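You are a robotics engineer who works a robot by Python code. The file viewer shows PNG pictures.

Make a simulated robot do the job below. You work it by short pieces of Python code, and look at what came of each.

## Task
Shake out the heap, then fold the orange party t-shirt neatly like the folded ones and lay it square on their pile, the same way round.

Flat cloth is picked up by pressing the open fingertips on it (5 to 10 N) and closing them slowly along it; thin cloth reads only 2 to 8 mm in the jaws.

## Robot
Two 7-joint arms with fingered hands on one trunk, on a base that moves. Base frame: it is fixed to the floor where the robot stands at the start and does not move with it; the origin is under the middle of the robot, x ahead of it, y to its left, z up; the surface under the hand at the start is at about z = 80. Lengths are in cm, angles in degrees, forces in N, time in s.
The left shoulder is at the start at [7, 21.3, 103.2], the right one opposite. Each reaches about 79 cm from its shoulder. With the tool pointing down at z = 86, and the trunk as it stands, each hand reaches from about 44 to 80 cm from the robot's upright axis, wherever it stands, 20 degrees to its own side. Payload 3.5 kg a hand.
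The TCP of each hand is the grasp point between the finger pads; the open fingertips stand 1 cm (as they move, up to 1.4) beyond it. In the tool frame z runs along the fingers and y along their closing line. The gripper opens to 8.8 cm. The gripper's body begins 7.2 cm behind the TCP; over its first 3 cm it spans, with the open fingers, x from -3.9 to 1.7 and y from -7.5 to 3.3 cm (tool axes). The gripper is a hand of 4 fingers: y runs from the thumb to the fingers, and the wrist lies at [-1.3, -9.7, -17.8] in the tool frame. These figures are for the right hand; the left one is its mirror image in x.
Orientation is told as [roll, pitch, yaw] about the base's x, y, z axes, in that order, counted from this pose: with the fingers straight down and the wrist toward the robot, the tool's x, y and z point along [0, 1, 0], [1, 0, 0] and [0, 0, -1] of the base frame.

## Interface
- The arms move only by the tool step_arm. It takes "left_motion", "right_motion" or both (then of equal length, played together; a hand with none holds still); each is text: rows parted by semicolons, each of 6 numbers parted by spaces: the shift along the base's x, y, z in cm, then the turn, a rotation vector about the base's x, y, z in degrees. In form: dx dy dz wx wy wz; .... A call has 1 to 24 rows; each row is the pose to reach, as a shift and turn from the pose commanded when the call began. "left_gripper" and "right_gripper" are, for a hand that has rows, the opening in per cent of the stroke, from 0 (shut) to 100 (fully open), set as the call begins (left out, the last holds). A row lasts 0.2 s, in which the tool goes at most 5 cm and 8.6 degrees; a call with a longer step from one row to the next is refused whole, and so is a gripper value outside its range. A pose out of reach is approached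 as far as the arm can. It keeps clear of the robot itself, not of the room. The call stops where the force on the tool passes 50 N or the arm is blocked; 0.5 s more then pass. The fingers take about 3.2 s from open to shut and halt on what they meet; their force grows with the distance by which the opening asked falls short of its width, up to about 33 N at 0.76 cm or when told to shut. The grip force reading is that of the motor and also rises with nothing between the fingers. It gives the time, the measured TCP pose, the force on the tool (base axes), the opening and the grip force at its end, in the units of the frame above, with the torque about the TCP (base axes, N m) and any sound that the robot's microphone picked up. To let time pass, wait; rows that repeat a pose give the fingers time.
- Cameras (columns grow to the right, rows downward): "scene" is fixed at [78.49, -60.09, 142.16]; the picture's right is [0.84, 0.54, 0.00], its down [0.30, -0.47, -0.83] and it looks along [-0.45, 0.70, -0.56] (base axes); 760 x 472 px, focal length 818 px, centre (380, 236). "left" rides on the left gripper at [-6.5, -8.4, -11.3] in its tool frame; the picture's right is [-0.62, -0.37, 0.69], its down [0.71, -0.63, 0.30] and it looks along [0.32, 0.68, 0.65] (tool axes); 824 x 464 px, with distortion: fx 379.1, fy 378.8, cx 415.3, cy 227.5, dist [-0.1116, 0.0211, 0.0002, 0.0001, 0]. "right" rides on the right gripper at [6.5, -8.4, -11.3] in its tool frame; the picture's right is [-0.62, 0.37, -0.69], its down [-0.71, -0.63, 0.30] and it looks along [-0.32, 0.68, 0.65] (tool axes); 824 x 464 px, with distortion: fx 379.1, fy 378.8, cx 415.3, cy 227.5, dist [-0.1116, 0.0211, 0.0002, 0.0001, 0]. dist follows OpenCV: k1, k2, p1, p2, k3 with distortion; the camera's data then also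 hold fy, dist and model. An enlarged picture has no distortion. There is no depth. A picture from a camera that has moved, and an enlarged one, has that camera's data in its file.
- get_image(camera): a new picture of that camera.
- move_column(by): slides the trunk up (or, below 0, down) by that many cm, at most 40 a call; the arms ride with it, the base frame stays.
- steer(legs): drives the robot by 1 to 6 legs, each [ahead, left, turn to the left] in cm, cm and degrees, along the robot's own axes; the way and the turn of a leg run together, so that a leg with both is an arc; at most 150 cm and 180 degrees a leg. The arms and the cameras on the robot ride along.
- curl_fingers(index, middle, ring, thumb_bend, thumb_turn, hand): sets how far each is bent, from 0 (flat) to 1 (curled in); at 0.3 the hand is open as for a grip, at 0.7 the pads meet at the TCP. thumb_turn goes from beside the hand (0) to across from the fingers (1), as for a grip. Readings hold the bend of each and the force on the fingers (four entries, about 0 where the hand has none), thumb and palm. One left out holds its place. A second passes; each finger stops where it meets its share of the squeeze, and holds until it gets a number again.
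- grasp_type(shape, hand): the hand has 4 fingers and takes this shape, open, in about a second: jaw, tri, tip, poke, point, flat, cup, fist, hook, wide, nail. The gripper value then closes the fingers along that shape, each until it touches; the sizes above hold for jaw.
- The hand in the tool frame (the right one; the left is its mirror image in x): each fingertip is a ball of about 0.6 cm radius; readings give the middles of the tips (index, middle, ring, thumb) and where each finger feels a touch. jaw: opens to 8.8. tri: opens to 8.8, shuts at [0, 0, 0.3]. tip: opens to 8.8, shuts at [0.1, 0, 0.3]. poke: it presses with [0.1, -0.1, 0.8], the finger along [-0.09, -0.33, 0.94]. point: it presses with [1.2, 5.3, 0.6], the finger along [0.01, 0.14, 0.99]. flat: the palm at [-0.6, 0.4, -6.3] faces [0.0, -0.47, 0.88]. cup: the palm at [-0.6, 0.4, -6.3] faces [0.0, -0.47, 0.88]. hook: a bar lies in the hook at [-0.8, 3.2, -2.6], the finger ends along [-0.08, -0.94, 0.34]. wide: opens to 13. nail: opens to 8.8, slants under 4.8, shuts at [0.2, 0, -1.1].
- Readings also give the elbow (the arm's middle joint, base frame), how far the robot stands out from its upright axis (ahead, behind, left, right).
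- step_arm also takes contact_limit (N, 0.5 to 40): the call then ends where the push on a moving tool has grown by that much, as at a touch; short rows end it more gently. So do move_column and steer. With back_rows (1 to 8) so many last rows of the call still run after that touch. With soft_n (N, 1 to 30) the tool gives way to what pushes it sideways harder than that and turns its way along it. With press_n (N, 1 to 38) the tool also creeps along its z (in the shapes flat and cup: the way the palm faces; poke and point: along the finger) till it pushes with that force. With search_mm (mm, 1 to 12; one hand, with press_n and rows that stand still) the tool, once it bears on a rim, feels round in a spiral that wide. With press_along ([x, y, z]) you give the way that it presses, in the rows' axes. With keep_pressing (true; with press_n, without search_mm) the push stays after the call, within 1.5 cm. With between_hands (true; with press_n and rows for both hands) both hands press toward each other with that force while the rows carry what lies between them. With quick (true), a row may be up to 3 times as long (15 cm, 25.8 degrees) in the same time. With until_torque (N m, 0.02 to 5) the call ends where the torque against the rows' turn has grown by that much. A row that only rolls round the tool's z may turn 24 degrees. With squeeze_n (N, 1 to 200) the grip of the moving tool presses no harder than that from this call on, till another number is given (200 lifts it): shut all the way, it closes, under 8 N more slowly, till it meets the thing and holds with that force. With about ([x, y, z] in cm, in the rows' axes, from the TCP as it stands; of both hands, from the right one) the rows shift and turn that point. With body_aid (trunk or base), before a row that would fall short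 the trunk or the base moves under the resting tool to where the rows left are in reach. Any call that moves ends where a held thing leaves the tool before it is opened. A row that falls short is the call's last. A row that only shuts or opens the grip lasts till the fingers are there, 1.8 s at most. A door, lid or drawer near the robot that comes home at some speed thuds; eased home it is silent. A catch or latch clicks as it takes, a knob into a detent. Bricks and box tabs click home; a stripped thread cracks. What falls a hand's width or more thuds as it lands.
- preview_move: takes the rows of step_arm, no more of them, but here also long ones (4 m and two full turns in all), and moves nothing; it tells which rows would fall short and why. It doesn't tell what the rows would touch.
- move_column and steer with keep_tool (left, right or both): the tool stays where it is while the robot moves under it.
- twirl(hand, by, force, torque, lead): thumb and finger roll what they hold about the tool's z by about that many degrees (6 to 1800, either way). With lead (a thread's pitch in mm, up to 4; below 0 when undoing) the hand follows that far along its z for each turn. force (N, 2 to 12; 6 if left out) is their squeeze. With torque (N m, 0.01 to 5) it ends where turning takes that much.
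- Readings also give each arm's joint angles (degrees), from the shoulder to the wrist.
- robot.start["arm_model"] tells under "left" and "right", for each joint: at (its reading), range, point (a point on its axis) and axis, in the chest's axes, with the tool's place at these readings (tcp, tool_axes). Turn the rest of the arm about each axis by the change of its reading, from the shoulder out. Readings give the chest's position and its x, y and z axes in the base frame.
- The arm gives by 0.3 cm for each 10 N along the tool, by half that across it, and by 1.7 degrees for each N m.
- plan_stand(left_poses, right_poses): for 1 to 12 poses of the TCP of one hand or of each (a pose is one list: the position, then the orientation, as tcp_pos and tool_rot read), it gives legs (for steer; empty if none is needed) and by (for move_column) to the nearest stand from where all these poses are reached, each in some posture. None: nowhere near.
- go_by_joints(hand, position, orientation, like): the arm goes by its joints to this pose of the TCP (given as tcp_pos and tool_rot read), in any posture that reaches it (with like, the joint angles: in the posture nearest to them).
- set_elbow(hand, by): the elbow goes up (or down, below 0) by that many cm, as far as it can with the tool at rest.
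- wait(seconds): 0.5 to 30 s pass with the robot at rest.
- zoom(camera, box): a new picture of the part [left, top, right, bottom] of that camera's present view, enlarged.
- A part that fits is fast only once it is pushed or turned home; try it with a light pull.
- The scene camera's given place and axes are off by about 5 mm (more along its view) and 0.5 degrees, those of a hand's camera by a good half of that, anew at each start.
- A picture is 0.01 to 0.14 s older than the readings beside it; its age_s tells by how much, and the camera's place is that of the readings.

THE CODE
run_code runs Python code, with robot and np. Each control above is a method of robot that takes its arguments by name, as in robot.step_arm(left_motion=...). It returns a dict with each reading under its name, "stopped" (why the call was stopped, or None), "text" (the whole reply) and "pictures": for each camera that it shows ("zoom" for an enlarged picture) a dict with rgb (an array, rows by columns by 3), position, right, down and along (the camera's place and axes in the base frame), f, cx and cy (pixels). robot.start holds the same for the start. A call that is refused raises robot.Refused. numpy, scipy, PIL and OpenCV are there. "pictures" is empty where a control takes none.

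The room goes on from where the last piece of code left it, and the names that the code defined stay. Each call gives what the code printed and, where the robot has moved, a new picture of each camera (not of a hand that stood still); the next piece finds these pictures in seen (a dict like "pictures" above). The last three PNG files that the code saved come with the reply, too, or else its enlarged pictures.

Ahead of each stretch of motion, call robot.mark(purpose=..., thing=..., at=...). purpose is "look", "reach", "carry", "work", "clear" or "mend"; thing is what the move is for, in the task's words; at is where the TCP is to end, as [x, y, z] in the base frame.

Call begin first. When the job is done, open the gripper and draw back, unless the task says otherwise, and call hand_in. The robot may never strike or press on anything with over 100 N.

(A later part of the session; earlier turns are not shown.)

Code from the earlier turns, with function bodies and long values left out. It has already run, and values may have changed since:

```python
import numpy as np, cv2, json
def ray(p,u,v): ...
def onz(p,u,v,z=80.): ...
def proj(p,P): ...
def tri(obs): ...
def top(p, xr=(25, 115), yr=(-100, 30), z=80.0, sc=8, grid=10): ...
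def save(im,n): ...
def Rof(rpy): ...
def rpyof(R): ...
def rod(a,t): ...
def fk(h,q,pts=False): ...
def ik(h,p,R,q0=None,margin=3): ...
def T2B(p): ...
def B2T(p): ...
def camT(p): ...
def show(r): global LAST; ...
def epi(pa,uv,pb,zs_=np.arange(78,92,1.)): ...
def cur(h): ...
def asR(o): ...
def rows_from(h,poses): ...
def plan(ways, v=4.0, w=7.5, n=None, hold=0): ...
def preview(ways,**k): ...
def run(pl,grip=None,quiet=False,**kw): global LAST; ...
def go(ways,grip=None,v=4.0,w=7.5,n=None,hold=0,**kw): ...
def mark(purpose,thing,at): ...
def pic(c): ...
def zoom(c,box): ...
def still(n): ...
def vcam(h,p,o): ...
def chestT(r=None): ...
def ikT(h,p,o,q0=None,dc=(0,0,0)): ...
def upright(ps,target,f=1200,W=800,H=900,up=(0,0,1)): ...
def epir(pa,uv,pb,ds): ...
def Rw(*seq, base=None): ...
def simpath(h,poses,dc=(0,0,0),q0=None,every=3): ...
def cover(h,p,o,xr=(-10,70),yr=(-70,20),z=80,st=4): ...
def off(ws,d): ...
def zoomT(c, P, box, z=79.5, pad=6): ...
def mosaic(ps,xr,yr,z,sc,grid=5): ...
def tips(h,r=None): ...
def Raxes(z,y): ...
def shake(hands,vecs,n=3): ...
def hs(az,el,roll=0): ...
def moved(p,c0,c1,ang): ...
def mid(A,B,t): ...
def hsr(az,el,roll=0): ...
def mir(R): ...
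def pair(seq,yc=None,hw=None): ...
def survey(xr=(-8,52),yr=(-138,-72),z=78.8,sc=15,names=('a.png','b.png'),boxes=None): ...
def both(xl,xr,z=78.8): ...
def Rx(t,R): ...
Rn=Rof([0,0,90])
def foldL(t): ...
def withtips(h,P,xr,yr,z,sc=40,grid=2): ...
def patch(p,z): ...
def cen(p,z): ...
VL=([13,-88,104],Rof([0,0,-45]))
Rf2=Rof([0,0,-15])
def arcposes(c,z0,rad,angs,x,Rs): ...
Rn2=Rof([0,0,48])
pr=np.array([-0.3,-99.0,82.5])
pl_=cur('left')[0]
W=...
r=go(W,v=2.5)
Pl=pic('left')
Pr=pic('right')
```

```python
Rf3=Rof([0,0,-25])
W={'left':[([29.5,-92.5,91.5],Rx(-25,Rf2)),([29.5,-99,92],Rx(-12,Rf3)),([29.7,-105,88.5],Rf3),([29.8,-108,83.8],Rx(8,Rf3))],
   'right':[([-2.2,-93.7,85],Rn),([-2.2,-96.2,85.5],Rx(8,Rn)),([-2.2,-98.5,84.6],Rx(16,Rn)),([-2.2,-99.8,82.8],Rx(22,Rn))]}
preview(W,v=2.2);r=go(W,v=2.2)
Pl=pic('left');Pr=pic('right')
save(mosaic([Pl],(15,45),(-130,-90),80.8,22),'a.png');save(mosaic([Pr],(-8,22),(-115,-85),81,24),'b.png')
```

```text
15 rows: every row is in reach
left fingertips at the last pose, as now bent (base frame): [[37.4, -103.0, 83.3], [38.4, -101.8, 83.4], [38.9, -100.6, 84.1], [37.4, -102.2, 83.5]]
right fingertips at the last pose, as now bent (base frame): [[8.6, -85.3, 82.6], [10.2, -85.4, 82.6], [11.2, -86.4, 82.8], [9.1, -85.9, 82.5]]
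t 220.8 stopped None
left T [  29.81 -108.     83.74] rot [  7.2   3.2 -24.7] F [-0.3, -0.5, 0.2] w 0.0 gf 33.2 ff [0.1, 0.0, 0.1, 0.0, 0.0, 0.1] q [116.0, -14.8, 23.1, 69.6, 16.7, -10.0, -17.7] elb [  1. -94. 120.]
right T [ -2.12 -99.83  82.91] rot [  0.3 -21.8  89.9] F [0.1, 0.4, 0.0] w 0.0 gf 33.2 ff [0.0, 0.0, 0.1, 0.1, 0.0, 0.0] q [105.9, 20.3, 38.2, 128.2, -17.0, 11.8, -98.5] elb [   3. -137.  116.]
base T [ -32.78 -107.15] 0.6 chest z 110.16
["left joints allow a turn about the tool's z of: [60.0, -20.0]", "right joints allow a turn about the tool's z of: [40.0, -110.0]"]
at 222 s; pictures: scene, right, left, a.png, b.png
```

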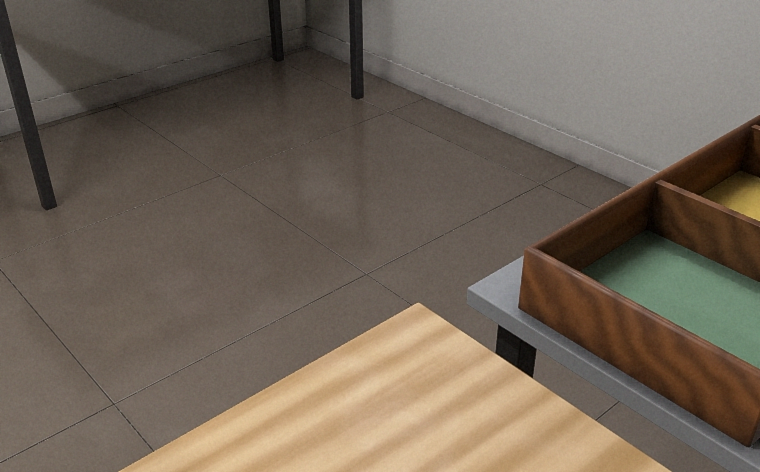

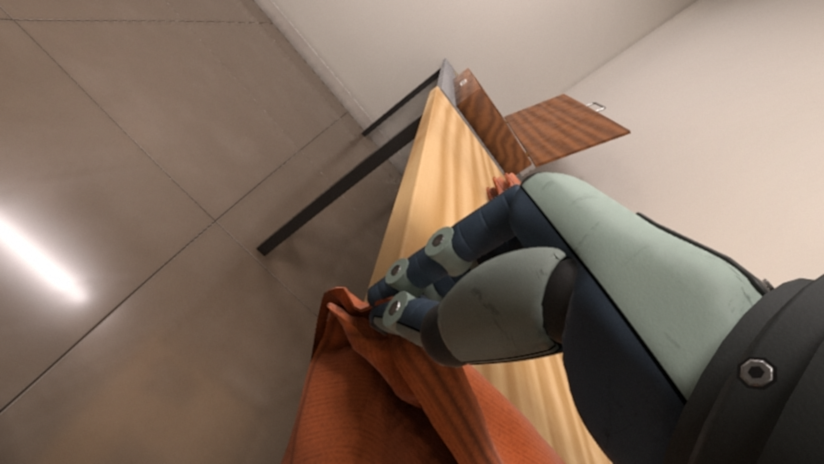

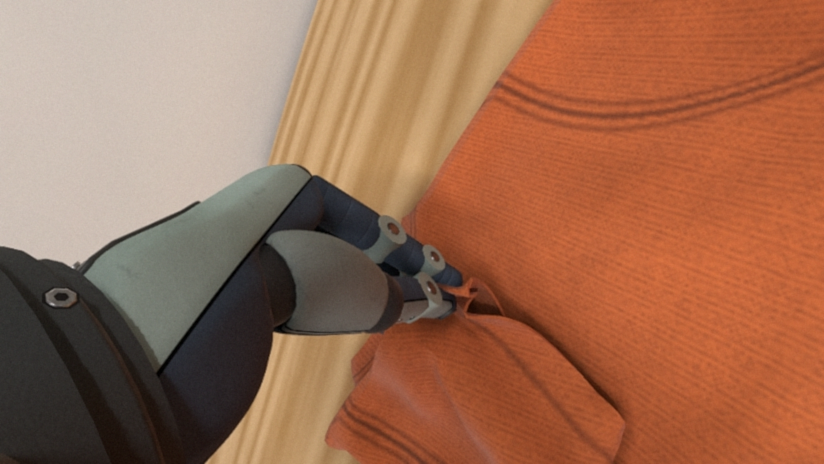

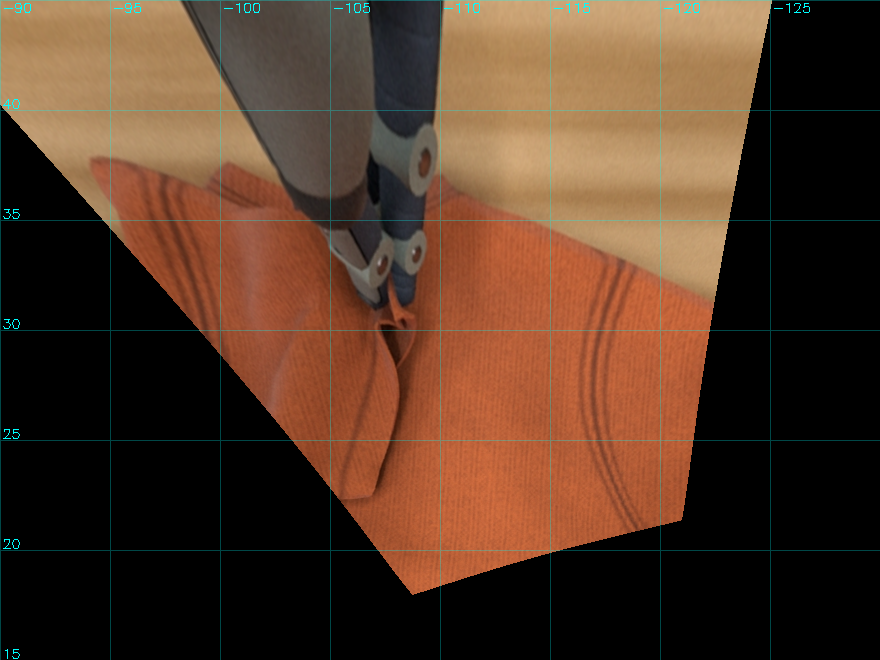

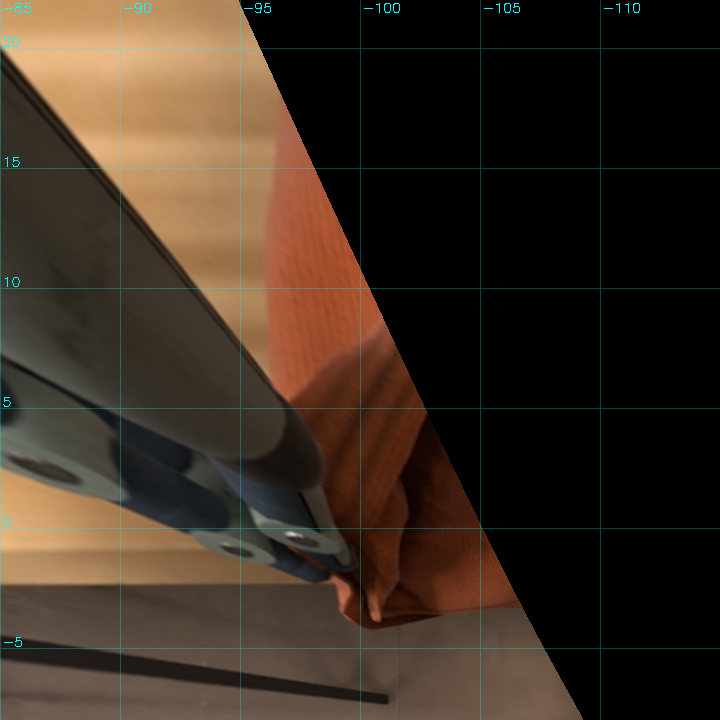

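```python
r=go({'left':[([29.4,-109.8,82.4],Rx(8,Rf3))],'right':[([-2.4,-100.2,81.9],Rx(38,Rn))]},v=1.0,quiet=True)
mark('clear','left side of the t-shirt',[13,-88,104])
r=robot.step_arm(left_motion=still(3),right_motion=still(3),left_gripper=36,right_gripper=36);LAST=r
W={'left':[([29.4,-109.8,88],Rf3),([22,-100,98],Rof([0,0,-38])),VL],'right':[([-2.4,-103.5,85.5],Rx(35,Rn)),([5,-114,96],Rx(15,Rof([0,0,70]))),([12,-123,105],Rof([0,0,42]))]}
r=go(W)
S3=survey(xr=(-8,46),yr=(-136,-86),z=80.8,sc=18)
```

```text
["left joints allow a turn about the tool's z of: [60.0, -20.0]", "right joints allow a turn about the tool's z of: [70.0, -110.0]"]
t 228.8 stopped None
left T [ 13.03 -87.96 104.07] rot [  0.   -0.1 -44.9] F [-0.3, -0.5, -0.2] w 3.22 gf 0.2 ff [0.0, 0.0, 0.0, 0.0, 0.0, 0.0] q [168.2, 32.3, 12.1, 118.4, 8.1, -26.9, -53.0] elb [-18. -70. 134.]
right T [  11.96 -122.89  104.95] rot [-0.   0.1 42.2] F [0.1, 0.2, 0.0] w 3.15 gf 0.1 ff [0.0, 0.0, 0.1, 0.0, 0.0, 0.0] q [167.6, 38.0, 25.5, 122.8, 23.1, -22.5, -47.5] elb [ -17. -146.  133.]
base T [ -32.78 -107.15] 0.6 chest z 110.2
["left joints allow a turn about the tool's z of: [180.0, -150.0]", "right joints allow a turn about the tool's z of: [140.0, -180.0]"]
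at 229 s; pictures: scene, right, left, a.png, b.png
```

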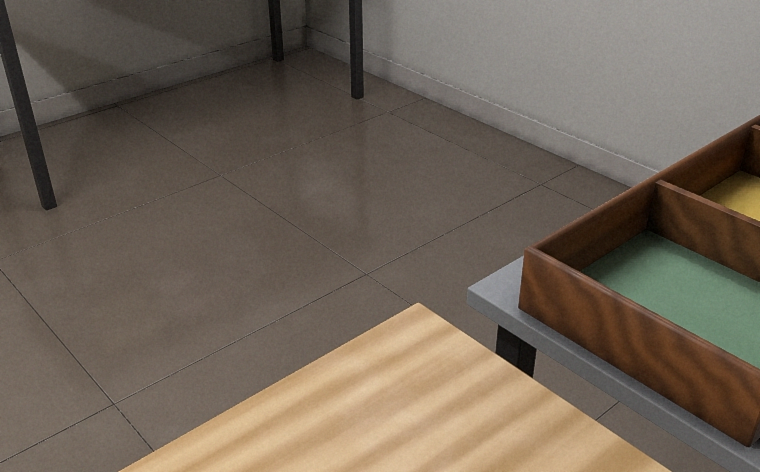

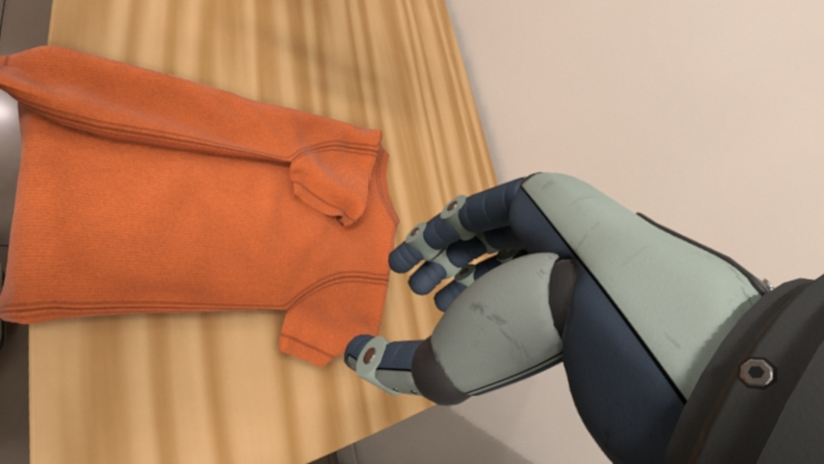

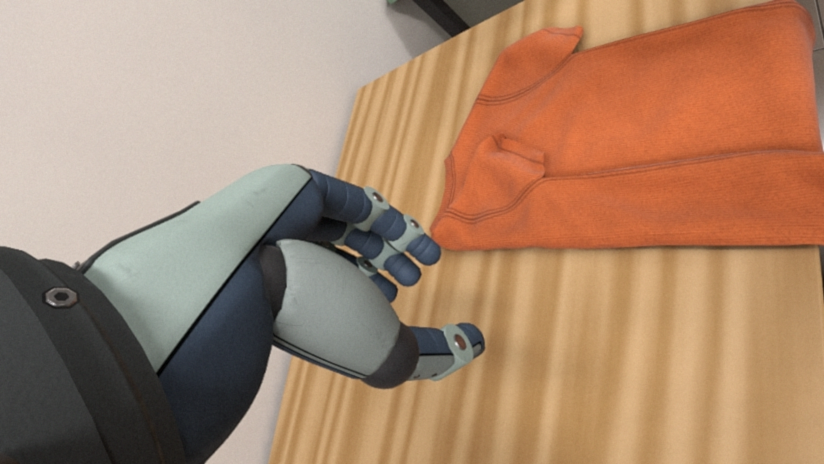

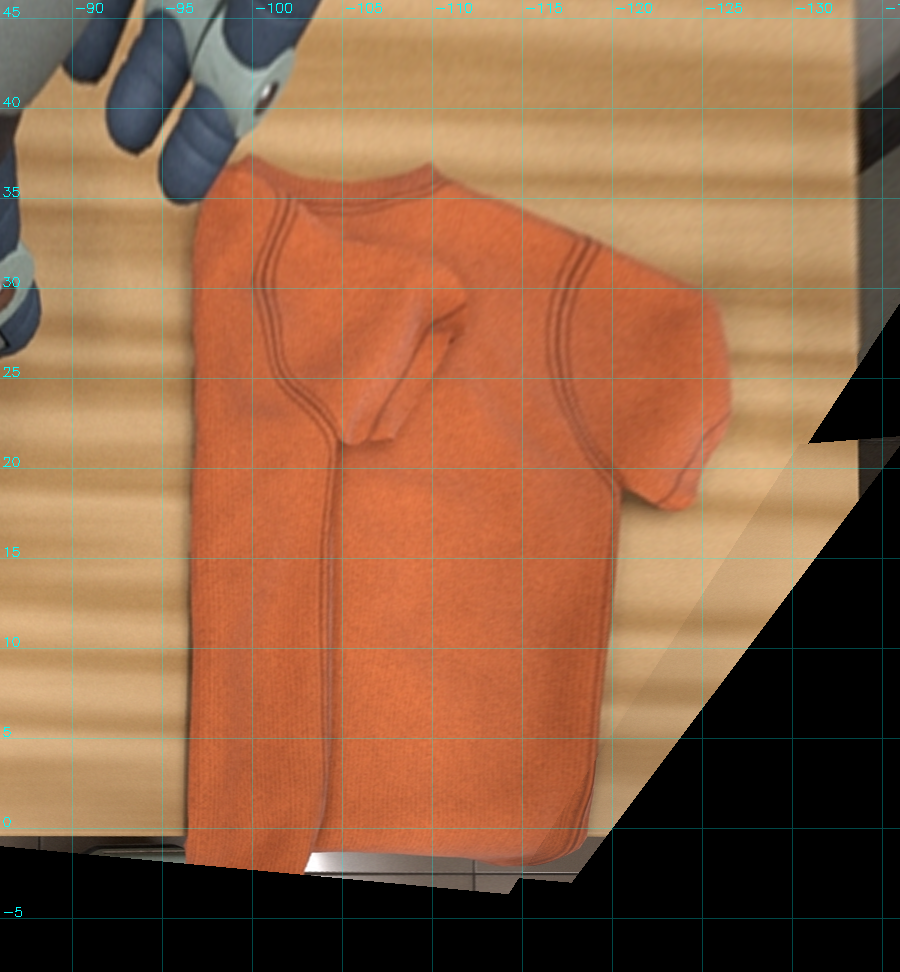

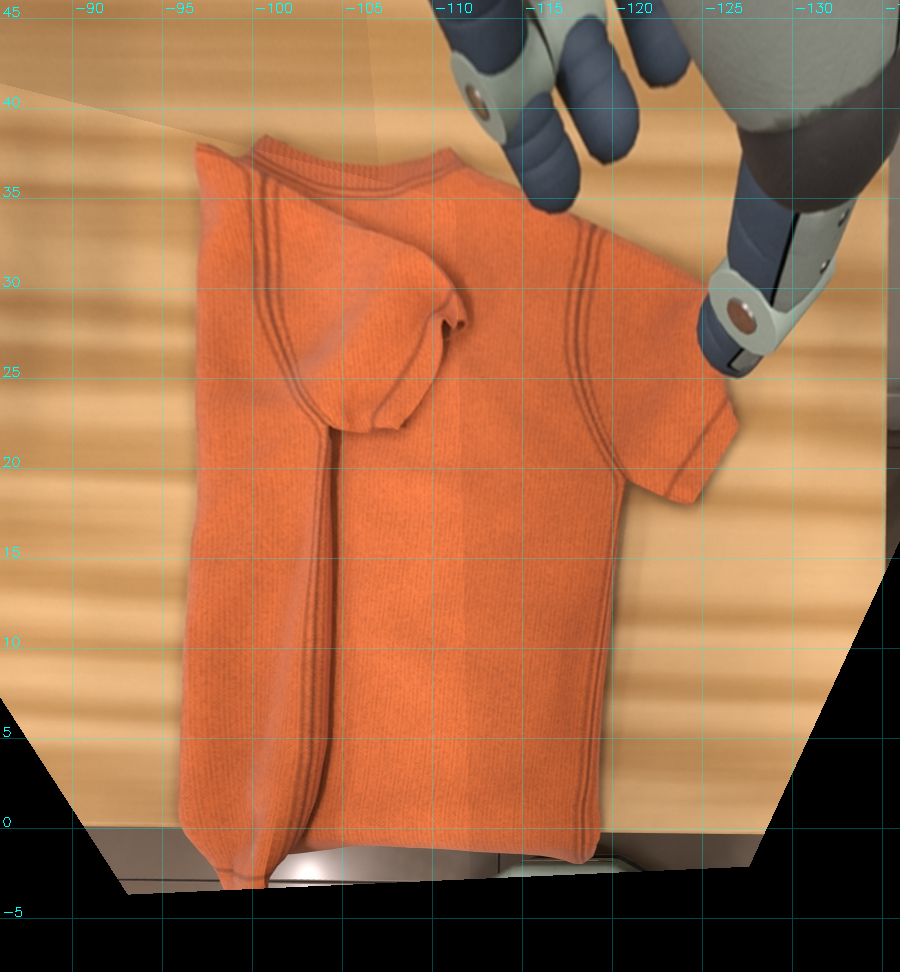

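```python
PL,PR=S3['left'][0],S3['right'][0]
za=zoomT('right',PR,(-6,8,-124,-110),z=79.5);zb=zoomT('left',PL,(-6,8,-124,-110),z=79.5);save(za['rgb'],'a.png');save(zb['rgb'],'b.png')
Rg=Rx(45,Rof([0,0,90]));Rfar=Rof([0,0,-75])
for dy in(-8,-12):
    dc=(0,dy,0);print(dy)
    q=LAST['left_joint angles']
    for p,R in [([22,-108+dy/2,95],Rof([0,0,-60])),([27,-124,81.2],Rfar),([28,-116,90],Rfar),([29,-105,83],Rx(-30,Rfar))]:
        q,e1,e2=ikT('left',p,R,q,dc);print('  L',p,q.round(0),round(e1,1),round(e2,1))
    q=LAST['right_joint angles']
    for p,R in [([3,-125,90],Rx(25,Rof([0,0,70]))),([-2,-118,79.5],Rg),([-2.5,-114,85.5],Rx(10,Rn)),([-2.5,-109.5,82],Rx(-30,Rn))]:
        q,e1,e2=ikT('right',p,R,q,dc);print('  R',p,q.round(0),round(e1,1),round(e2,1))
```

```text
-8
  L [22, -112.0, 95] [134.  10.  28.  92.  -2. -23. -52.] 0.0 0.0
  L [27, -124, 81.2] [ 98. -11.  30.  45.  -7. -36. -60.] 0.0 0.0
  L [28, -116, 90] [113.   1.  29.  59.  -9. -41. -61.] 0.0 0.0
  L [29, -105, 83] [ 83.  24.  52.  42. -28. -56. -74.] 0.0 0.0
  R [3, -125, 90] [135.  60.  17. 135.  -5. -11. -93.] 0.0 0.0
  R [-2, -118, 79.5] [  86.   46.   28.  118.  -38.  -24. -124.] 0.0 0.0
  R [-2.5, -114, 85.5] [122.  24.  35. 136.  -6.   7. -89.] 0.0 0.0
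  R [-2.5, -109.5, 82] [130. -18.  50. 113.  24. -14. -51.] 0.0 0.0
-12
  L [22, -114.0, 95] [134.  13.  27.  93.  -2. -24. -54.] 0.0 0.0
  L [27, -124, 81.2] [101.  -5.  29.  53.  -8. -34. -63.] 0.0 0.0
  L [28, -116, 90] [114.   6.  27.  62. -11. -42. -64.] 0.0 0.0
  L [29, -105, 83] [ 81.  27.  56.  39. -25. -63. -78.] 0.0 0.0
  R [3, -125, 90] [128.  52.  24. 136. -10.  -3. -89.] 0.0 0.0
  R [-2, -118, 79.5] [  84.   39.   31.  117.  -39.  -17. -123.] 0.0 0.0
  R [-2.5, -114, 85.5] [120.  17.  40. 133.  -5.  10. -82.] 0.0 0.0
  R [-2.5, -109.5, 82] [124. -20.  57. 104.  33. -17. -53.] 0.0 0.0
at 229 s; pictures: a.png, b.png
```

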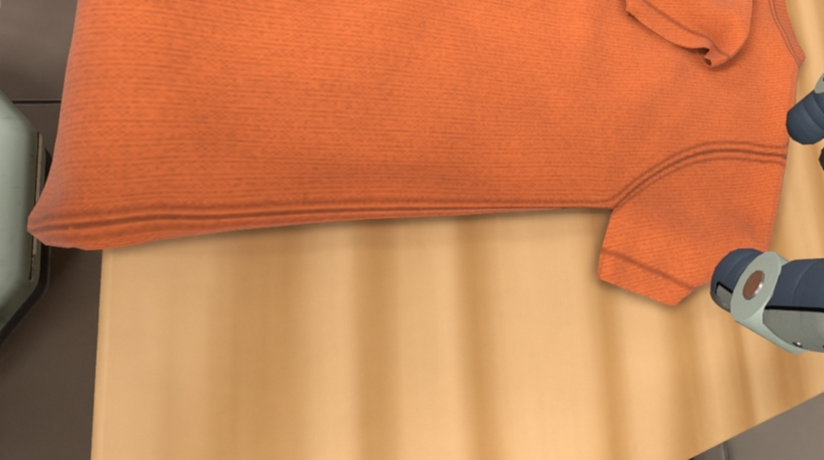

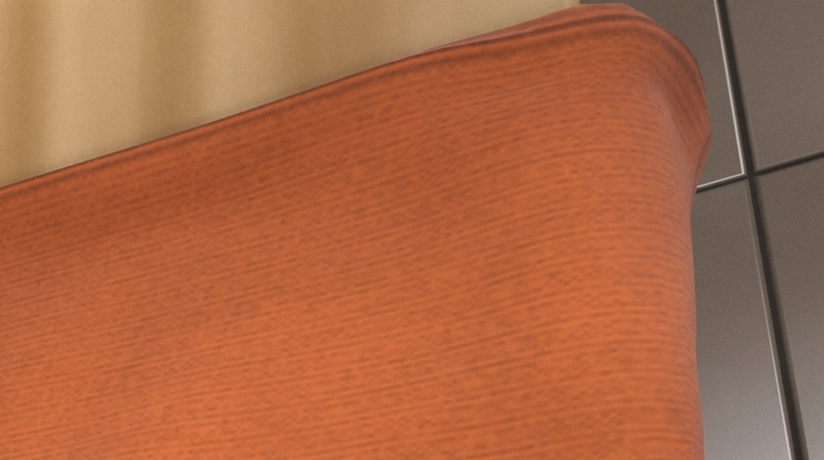

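```python
mark('reach','right side of the t-shirt: sleeve and hem corner',[27,-124,81.2])
r=robot.steer(legs=[[0,-9,0]]);LAST=r
W={'left':[([22,-114,95],Rof([0,0,-62])),([26.5,-123.8,84.5],Rfar)],'right':[([3,-130,92],Rx(20,Rof([0,0,70]))),([-1.8,-124.5,83.5],Rx(42,Rn))]}
preview(W)
r=go(W,grip={'left':42,'right':42})
Pl=pic('left');save(withtips('left',[Pl],(16,36),(-133,-113),80.6,sc=36),'a.png')
```

```text
12 rows: every row is in reach
left fingertips at the last pose, as now bent (base frame): [[29.3, -119.0, 84.2], [30.7, -119.0, 84.2], [32.1, -119.0, 84.5], [29.9, -114.6, 84.2]]
right fingertips at the last pose, as now bent (base frame): [[2.6, -107.4, 84.7], [3.9, -107.9, 84.8], [5.3, -108.5, 85.0], [2.1, -110.8, 81.8]]
t 233.5 stopped None
left T [  26.45 -123.98   84.5 ] rot [ -0.1  -0.1 -74.9] F [-0.2, -0.2, 0.0] w 3.64 gf 0.0 ff [0.0, 0.1, 0.1, 0.1, 0.0, 0.1] q [106.4, -7.8, 30.2, 56.1, -7.4, -33.8, -58.5] elb [   3. -100.  116.]
right T [  -1.84 -124.63   83.55] rot [  0.  -42.   89.8] F [0.1, 0.3, -0.1] w 3.6 gf 0.0 ff [0.0, 0.0, 0.1, 0.0, 0.0, 0.0] q [101.7, 62.3, 25.0, 125.8, -21.4, -30.1, -125.8] elb [ -10. -163.  111.]
base T [ -32.28 -116.13] 0.8 chest z 110.22
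["left joints allow a turn about the tool's z of: [20.0, -70.0]", "right joints allow a turn about the tool's z of: [50.0, -80.0]"]
at 233 s; pictures: scene, right, left, a.png
```

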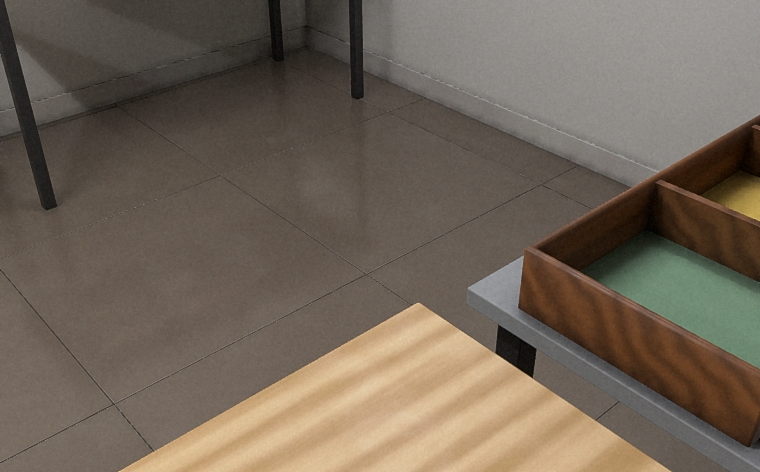

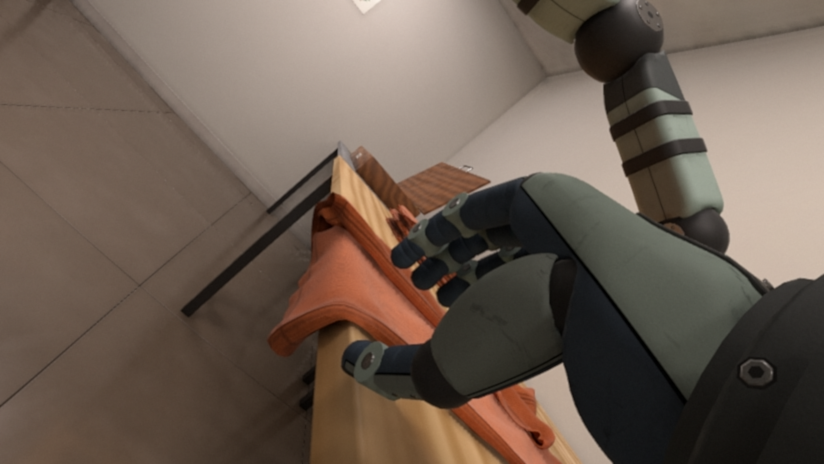

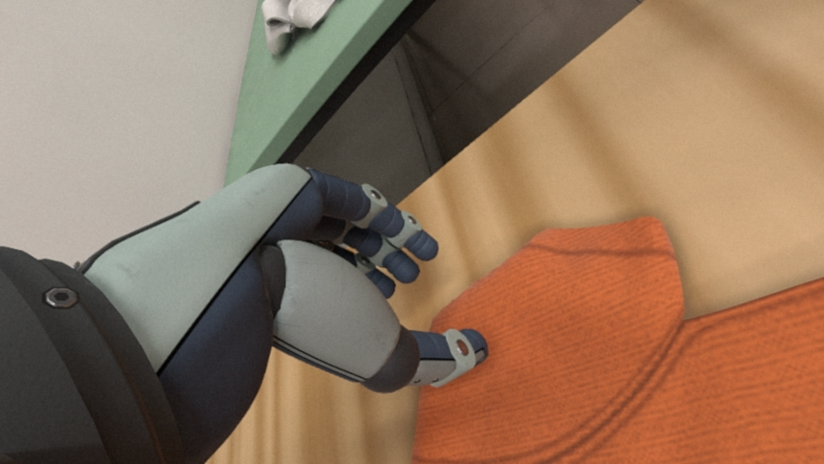

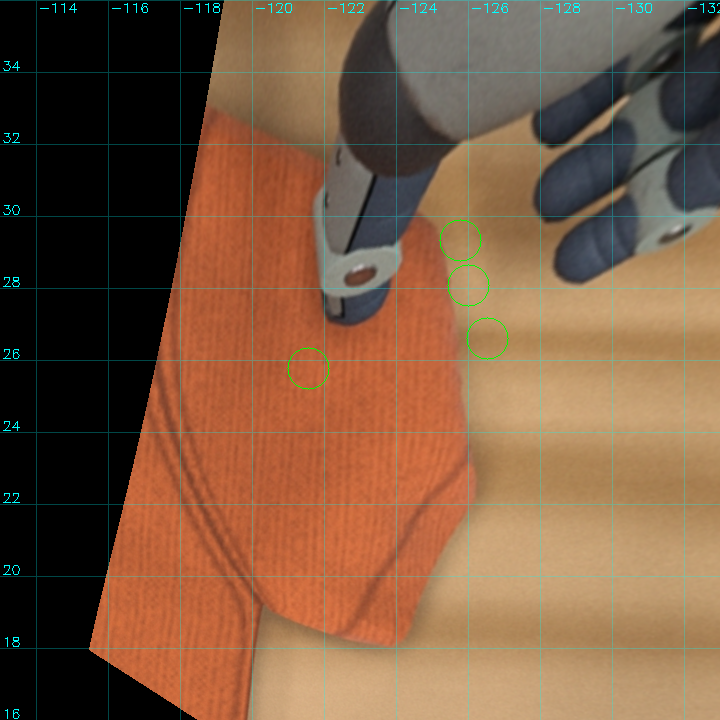

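```python
r=go({'left':[([27.3,-124.4,82.5],Rfar)]},v=1.5,quiet=True)
r=go({'left':[([27.3,-124.4,80.4],Rfar)]},v=0.5,contact_limit=4)
p=cur('left')[0];R=Rfar
r=run({'left':[(p-R[:,1]*min(1.5,.22*i)+[0,0,-0.05],R) for i in range(1,10)]},grip={'left':0});print(r['left_fingertips'])
```

```text
["left joints allow a turn about the tool's z of: [10.0, -70.0]"]
t 236.2 stopped stopped in row 6 (left hand): the force on the tool changed by as much as was asked; the commanded pose now lies on the row's line, as far along as the tool got
left T [  27.28 -124.37   81.02] rot [ -0.3   0.2 -75.3] F [0.2, -0.6, 1.8] w 3.67 gf 0.1 ff [0.1, 0.0, 0.1, 0.0, 0.0, 0.0] q [98.8, -10.3, 28.8, 46.4, -7.9, -36.3, -59.8] elb [   3. -101.  112.]
right T [  -1.79 -124.6    83.5 ] rot [  0.1 -42.   89.8] F [0.1, 0.4, -0.2] w 3.6 gf 0.1 ff [0.0, 0.0, 0.0, 0.1, 0.0, 0.1] q [101.5, 62.2, 25.1, 125.7, -21.5, -30.2, -125.8] elb [ -10. -163.  111.]
base T [ -32.28 -116.13] 0.8 chest z 110.22
["left joints allow a turn about the tool's z of: [10.0, -80.0]", "stopped in row 6 (left hand): the force on the tool changed by as much as was asked; the commanded pose now lies on the row's line, as far along as the tool got"]
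t 238.5 stopped None
left T [  26.96 -123.02   81.13] rot [  0.2  -0.5 -74.9] F [-0.5, 0.4, 5.2] w 0.0 gf 33.9 ff [0.1, 0.0, 0.1, 0.1, 0.0, 0.1] q [101.3, -7.6, 28.2, 52.6, -9.2, -32.7, -60.3] elb [   3. -100.  113.]
right T [  -1.8  -124.63   83.5 ] rot [  0.1 -42.1  89.8] F [0.0, 0.3, -0.1] w 3.6 gf 0.0 ff [0.0, 0.0, 0.1, 0.1, 0.1, 0.0] q [101.5, 62.2, 25.1, 125.6, -21.5, -30.3, -125.8] elb [ -10. -163.  111.]
base T [ -32.28 -116.13] 0.8 chest z 110.22
["left joints allow a turn about the tool's z of: [20.0, -90.0]"]
[[-0.58, 0.43, 0.37], [0.92, 0.2, 0.55], [2.36, -0.19, 0.05], [0.09, -0.81, 0.45]]
at 239 s; pictures: scene, left
```

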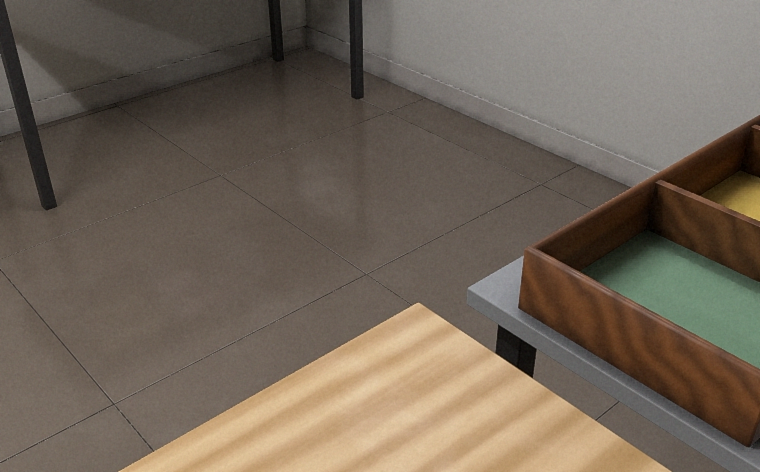

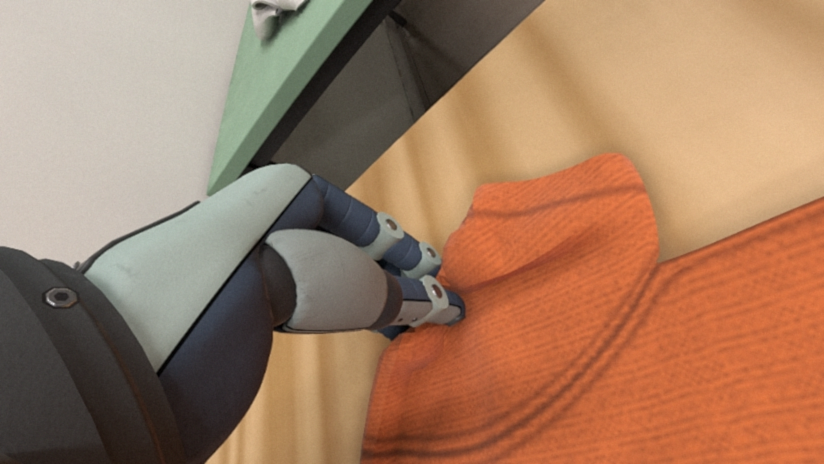

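```python
mark('work','draw the t-shirt back from the table edge',[30.3,-123,82.5])
r=go({'left':[([27.6,-123,82.3],Rfar),([30.3,-123,82.6],Rfar)]},v=1.2)
Pl=pic('left');Pr=pic('right');zr=zoom('right',[240,180,460,400])
save(mosaic([Pl],(14,40),(-133,-111),80.6,30,grid=2),'a.png');U=upright([Pr,zr],[-1,-118,80],f=1500,W=900,H=600);save(U['rgb'],'b.png');print(U['position'].round(1))
```

```text
t 241.0 stopped None
left T [  30.36 -122.92   82.46] rot [  0.    0.  -74.8] F [-0.4, -0.3, 0.0] w 0.0 gf 33.4 ff [0.1, 0.0, 0.0, 0.0, 0.0, 0.0] q [93.6, -11.2, 28.8, 31.1, -8.1, -46.3, -60.1] elb [   3. -101.  109.]
right T [  -1.78 -124.6    83.5 ] rot [  0.1 -42.   89.8] F [0.3, 0.4, -0.1] w 3.6 gf 0.0 ff [0.0, 0.0, 0.0, 0.0, 0.0, 0.1] q [101.5, 62.2, 25.1, 125.7, -21.5, -30.2, -125.8] elb [ -10. -163.  111.]
base T [ -32.28 -116.13] 0.8 chest z 110.22
["left joints allow a turn about the tool's z of: [0.0, -80.0]"]
[  -8.3 -138.4   86.4]
at 241 s; pictures: scene, left, a.png, b.png
```

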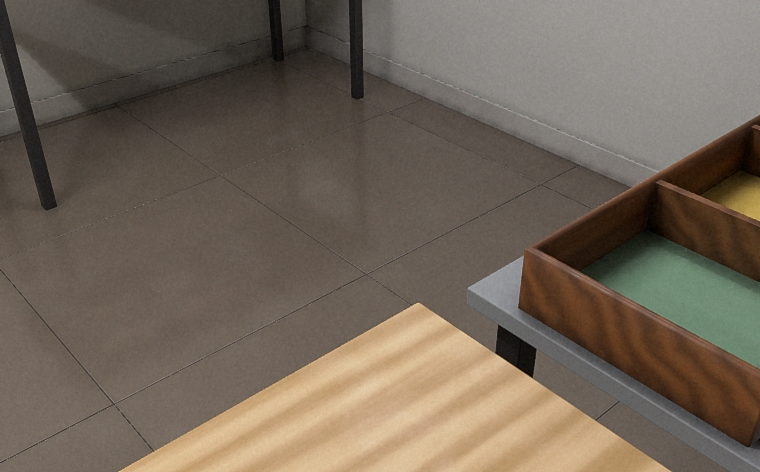

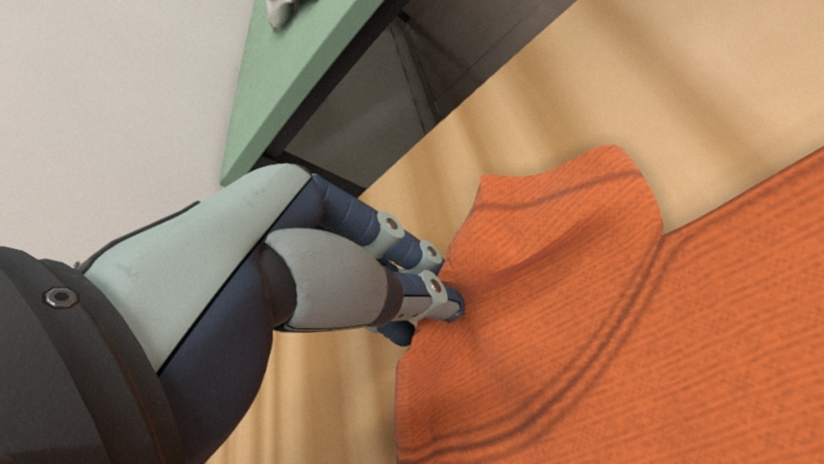

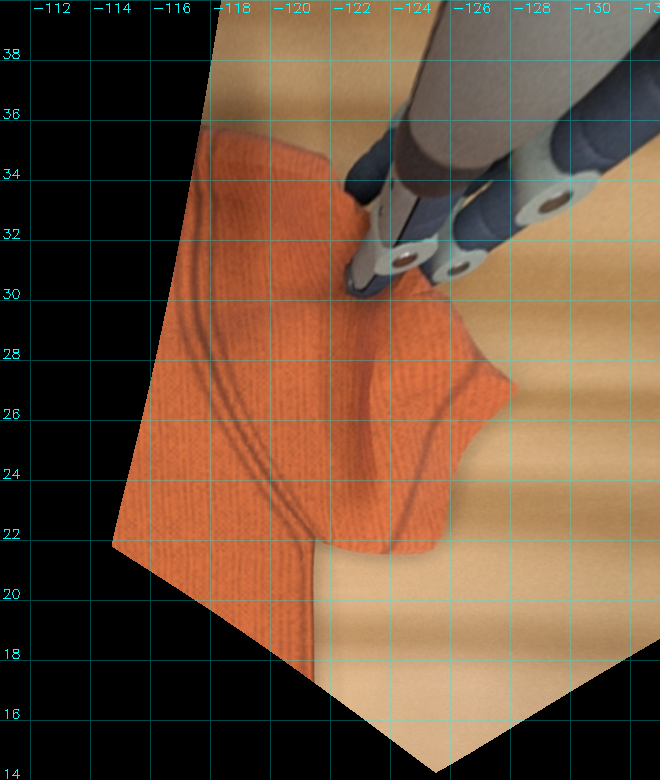

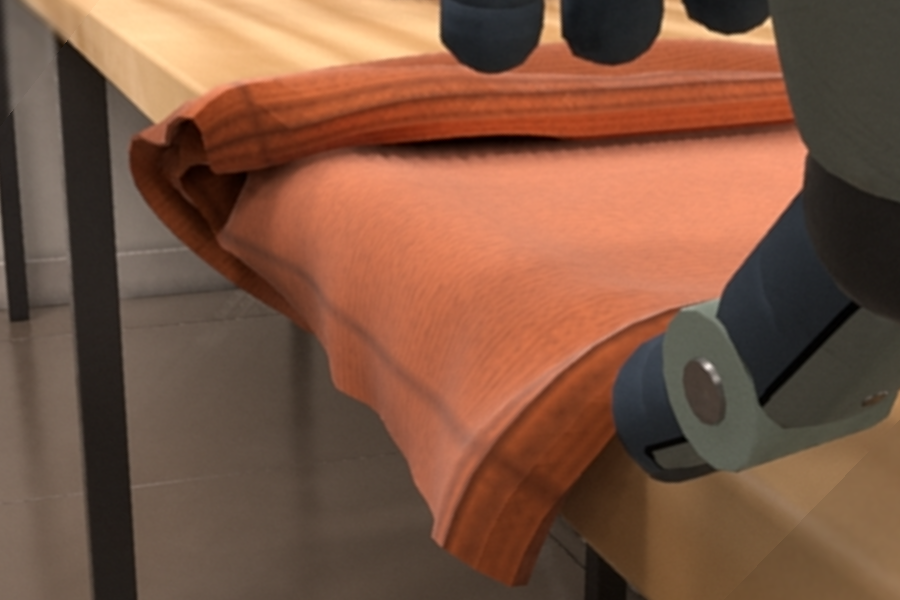

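```python
def ony(p,u,v,y):
    d=ray(p,u,v);o=np.array(p['position']);return o+d*(y-o[1])/d[1]
for y in(-121.3,-120):
    print(y,[ony(U,*uv,y).round(1).tolist() for uv in[(437,540),(525,583),(480,445),(560,505),(560,365),(612,440),(660,312)]])
print('left fold tip',[ony(U,133,145,y).round(1) for y in(-98.5,)],'flap seam',ony(U,210,165,-104).round(1))
print('table edge',[onz(U,*uv,79.9).round(1) for uv in[(200,92),(60,5),(790,520)]])
save(U['rgb'],'b.png')
```

```text
-121.3 [[-2.4, -121.3, 77.7], [-1.1, -121.3, 76.9], [-1.8, -121.3, 79.0], [-0.6, -121.3, 78.0], [-0.6, -121.3, 80.0], [0.2, -121.3, 78.8], [0.8, -121.3, 80.6]]
-120 [[-1.9, -120.0, 77.1], [-0.5, -120.0, 76.2], [-1.3, -120.0, 78.4], [-0.0, -120.0, 77.3], [-0.1, -120.0, 79.5], [0.8, -120.0, 78.2], [1.5, -120.0, 80.1]]
left fold tip [array([ -3. , -98.5,  79.1])] flap seam [  -2.  -104.    79.5]
table edge [array([ -0.5, -95.1,  79.9]), array([ -1.6, -66.1,  79.9]), array([  -0.3, -126.4,   79.9])]
at 241 s; pictures: b.png
```

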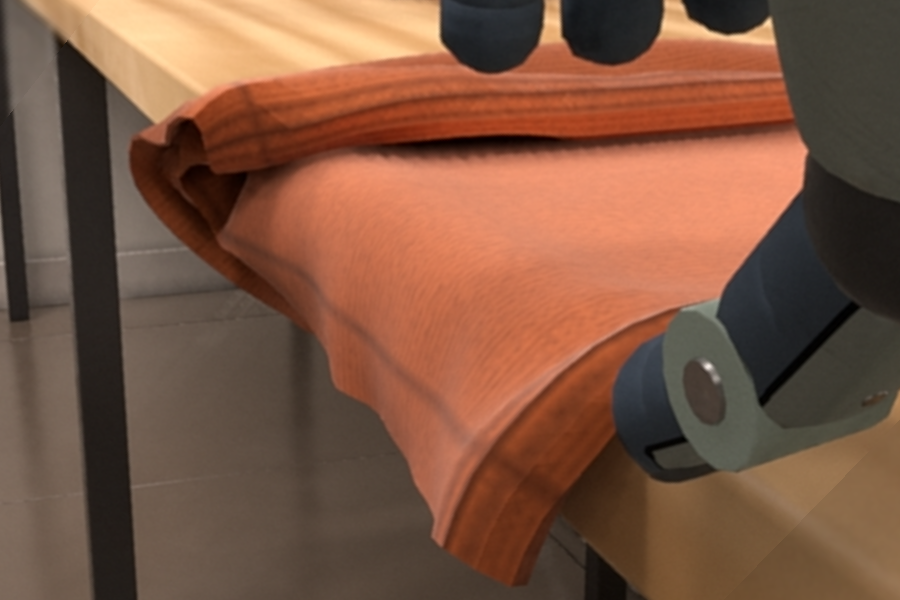

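```python
mark('reach','right hem corner of the t-shirt',[1,-120.8,81.2])
Rg=Rx(6,Rn)
r=go({'right':[([1.0,-121,84],Rg)]},v=2,grip={'right':34})
Pr=pic('right');save(withtips('right',[Pr],(-5,11),(-129,-111),80.6),'a.png')
```

```text
t 243.2 stopped None
left T [  30.29 -122.93   82.46] rot [ -0.1   0.1 -74.9] F [-0.6, -0.3, -0.3] w 0.0 gf 32.7 ff [0.0, 0.1, 0.0, 0.1, 0.0, 0.0] q [93.9, -11.1, 28.8, 31.8, -8.1, -46.0, -60.0] elb [   3. -101.  110.]
right T [   1.03 -121.06   84.05] rot [ 0.  -6.1 90. ] F [0.0, 0.2, -0.1] w 2.83 gf 0.0 ff [0.0, 0.0, 0.0, 0.0, 0.0, 0.0] q [122.5, 35.9, 33.1, 132.6, 3.7, -2.7, -96.7] elb [  -3. -153.  122.]
base T [ -32.28 -116.13] 0.8 chest z 110.22
["right joints allow a turn about the tool's z of: [30.0, -110.0]"]
at 243 s; pictures: scene, right, a.png
```

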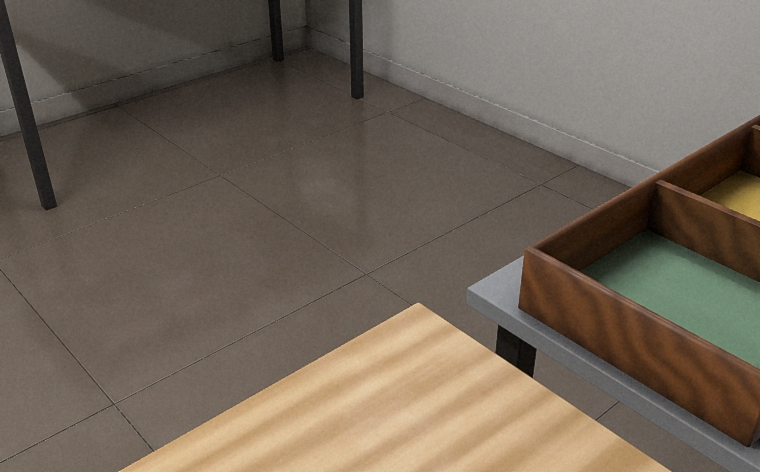

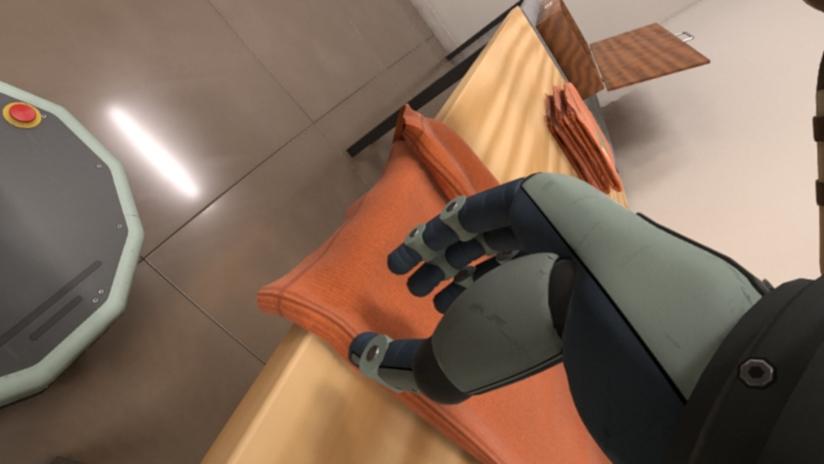

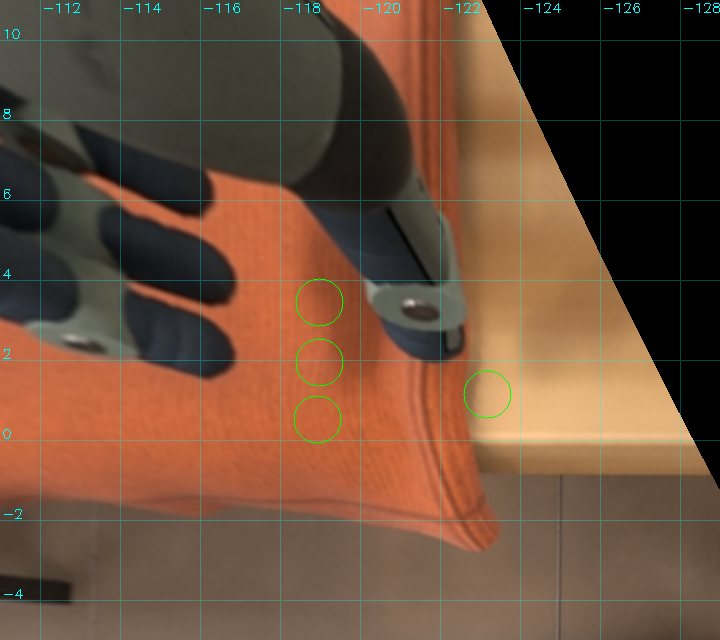

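```python
print('left fold at hem',onz(Pr,407,105,80).round(1),onz(Pr,445,130,81).round(1),onz(Pr,495,180,81).round(1))
r=go({'right':[([0.9,-121.55,82.4],Rg)]},v=1.2,grip={'right':27},quiet=True)
r=go({'right':[([0.9,-121.55,80.2],Rg)]},v=0.5,contact_limit=4)
p=cur('right')[0]
r=run({'right':[(p+np.array([0,min(1.1,.22*i),-0.05]),Rg) for i in range(1,8)]},grip={'right':0});print(r['right_fingertips'])
```

```text
left fold at hem [  -3.1 -101.9   80. ] [   0.5 -101.2   81. ] [  7.6 -99.   81. ]
["right joints allow a turn about the tool's z of: [40.0, -110.0]"]
t 246.5 stopped stopped in row 6 (right hand): the force on the tool changed by as much as was asked; the commanded pose now lies on the row's line, as far along as the tool got
left T [  30.3  -122.93   82.44] rot [ -0.1   0.  -74.9] F [-0.3, -0.2, 0.0] w 0.0 gf 32.6 ff [0.1, 0.0, 0.0, 0.0, 0.1, 0.0] q [93.9, -11.1, 28.8, 31.8, -8.1, -46.0, -60.0] elb [   3. -101.  110.]
right T [   0.91 -121.55   81.21] rot [ 0.  -6.  90.1] F [0.1, 0.2, 0.1] w 2.38 gf 0.0 ff [0.0, 0.0, 0.1, 0.1, 0.1, 0.1] q [117.5, 35.5, 31.2, 130.7, 1.5, -0.8, -101.2] elb [  -2. -153.  119.]
base T [ -32.28 -116.13] 0.8 chest z 110.21
["right joints allow a turn about the tool's z of: [50.0, -110.0]", "stopped in row 6 (right hand): the force on the tool changed by as much as was asked; the commanded pose now lies on the row's line, as far along as the tool got"]
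t 248.4 stopped None
left T [  30.28 -122.91   82.44] rot [ -0.1   0.  -74.9] F [-0.4, -0.1, 0.0] w 0.0 gf 33.4 ff [0.0, 0.1, 0.1, 0.2, 0.0, 0.0] q [93.9, -11.2, 28.8, 31.8, -8.1, -46.0, -60.0] elb [   3. -101.  110.]
right T [   0.86 -120.36   81.18] rot [ 0.  -6.1 90.2] F [0.3, 0.3, 1.8] w 0.0 gf 33.4 ff [0.1, 0.0, 0.0, 0.1, 0.1, 0.0] q [116.5, 33.3, 32.6, 130.3, 1.2, 0.6, -99.6] elb [  -1. -152.  120.]
base T [ -32.28 -116.13] 0.8 chest z 110.22
["right joints allow a turn about the tool's z of: [50.0, -110.0]"]
[[0.59, 0.03, 0.29], [-0.98, 0.06, 0.32], [-2.28, -0.23, -0.08], [-0.04, -0.25, 0.21]]
at 249 s; pictures: scene, right
```

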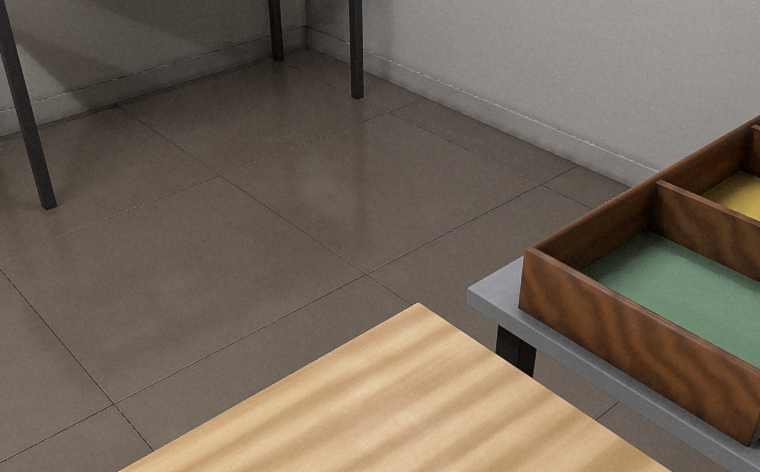

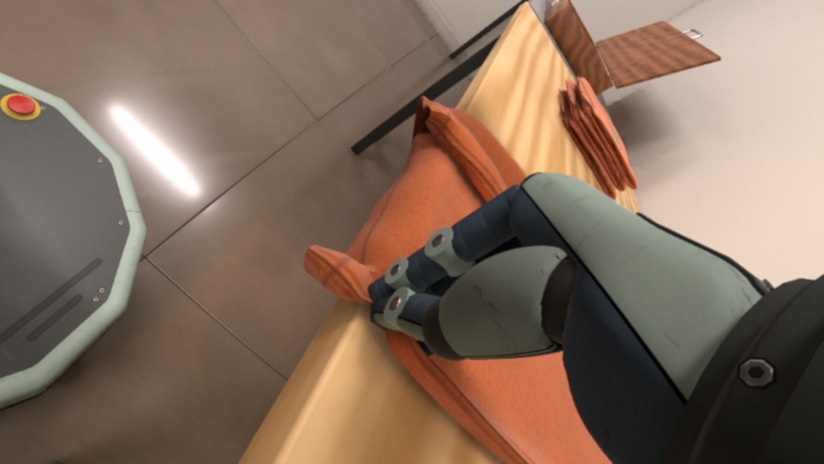

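```python
import inspect
for h in ['left','right']:
    p,R=cur(h); print(h,np.round(p,2)); print(np.round(R,2))
print(LAST['text'])
pl=pic('left'); pr=pic('right')
save(pl['rgb'],'a.png') if False else None
from PIL import Image
Image.fromarray(pl['rgb']).save('a.png'); Image.fromarray(pr['rgb']).save('b.png')
```

```text
left [  30.28 -122.91   82.44]
[[ 0.97  0.26 -0.  ]
 [ 0.26 -0.97 -0.  ]
 [-0.    0.   -1.  ]]
right [   0.86 -120.36   81.18]
[[-1.   -0.   -0.  ]
 [-0.    0.99  0.11]
 [ 0.    0.11 -0.99]]
time: 248.4
left_tcp_pos: [33.75, -116.86, 82.44]
left_tool_rot: [-0.1, 0.0, -91.3]
left_ft_force: [-0.4, -0.1, 0.0]
left_mean force: [-0.48, -0.12, 0.08]
left_wrist_torque: [0.04, -0.04, 0.01]
left_gripper_width: 0.0
left_finger_force: 33.4
left_shape: jaw
left_bend: [0.66, 0.71, 0.72, 0.32, 1.0]
left_finger forces: [0.0, 0.1, 0.1, 0.2, 0.0, 0.0]
left_fingertips: [[-0.61, 0.66, 0.35], [1.0, 0.06, 0.36], [2.36, -0.19, 0.05], [-0.08, -0.46, 0.38]]
left_joint angles: [93.9, -11.2, 28.8, 31.8, -8.1, -46.0, -60.0]
left_elbow: [13.78, -88.59, 109.6]
right_tcp_pos: [6.24, -106.11, 81.18]
right_tool_rot: [0.0, -6.1, 73.8]
right_ft_force: [0.3, 0.3, 1.8]
right_mean force: [-0.12, 0.21, 2.42]
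right_wrist_torque: [-0.03, -0.01, 0.04]
right_gripper_width: 0.0
right_finger_force: 33.4
right_shape: jaw
right_bend: [0.71, 0.71, 0.72, 0.7, 1.0]
right_finger forces: [0.1, 0.0, 0.0, 0.1, 0.1, 0.0]
right_fingertips: [[0.59, 0.03, 0.29], [-0.98, 0.06, 0.32], [-2.28, -0.23, -0.08], [-0.04, -0.25, 0.21]]
right_joint angles: [116.5, 33.3, 32.6, 130.3, 1.2, 0.6, -99.6]
right_elbow: [-4.4, -135.9, 119.5]
right joints allow a turn about the tool's z of: [50.0, -110.0]
trunk travel left (down, up): [-66.6, 17.4]
robot x, y, heading: [-24.35, -92.69, -15.6]
stands out: [67.0, 26.0, 27.0, 44.0]
chest position: [-24.09, -92.94, 110.22]
chest axes: [[0.9636, -0.2673, -0.0037], [0.2674, 0.9636, 0.0009], [0.0033, -0.0019, 1.0]]
at 250 s; pictures: a.png, b.png
```

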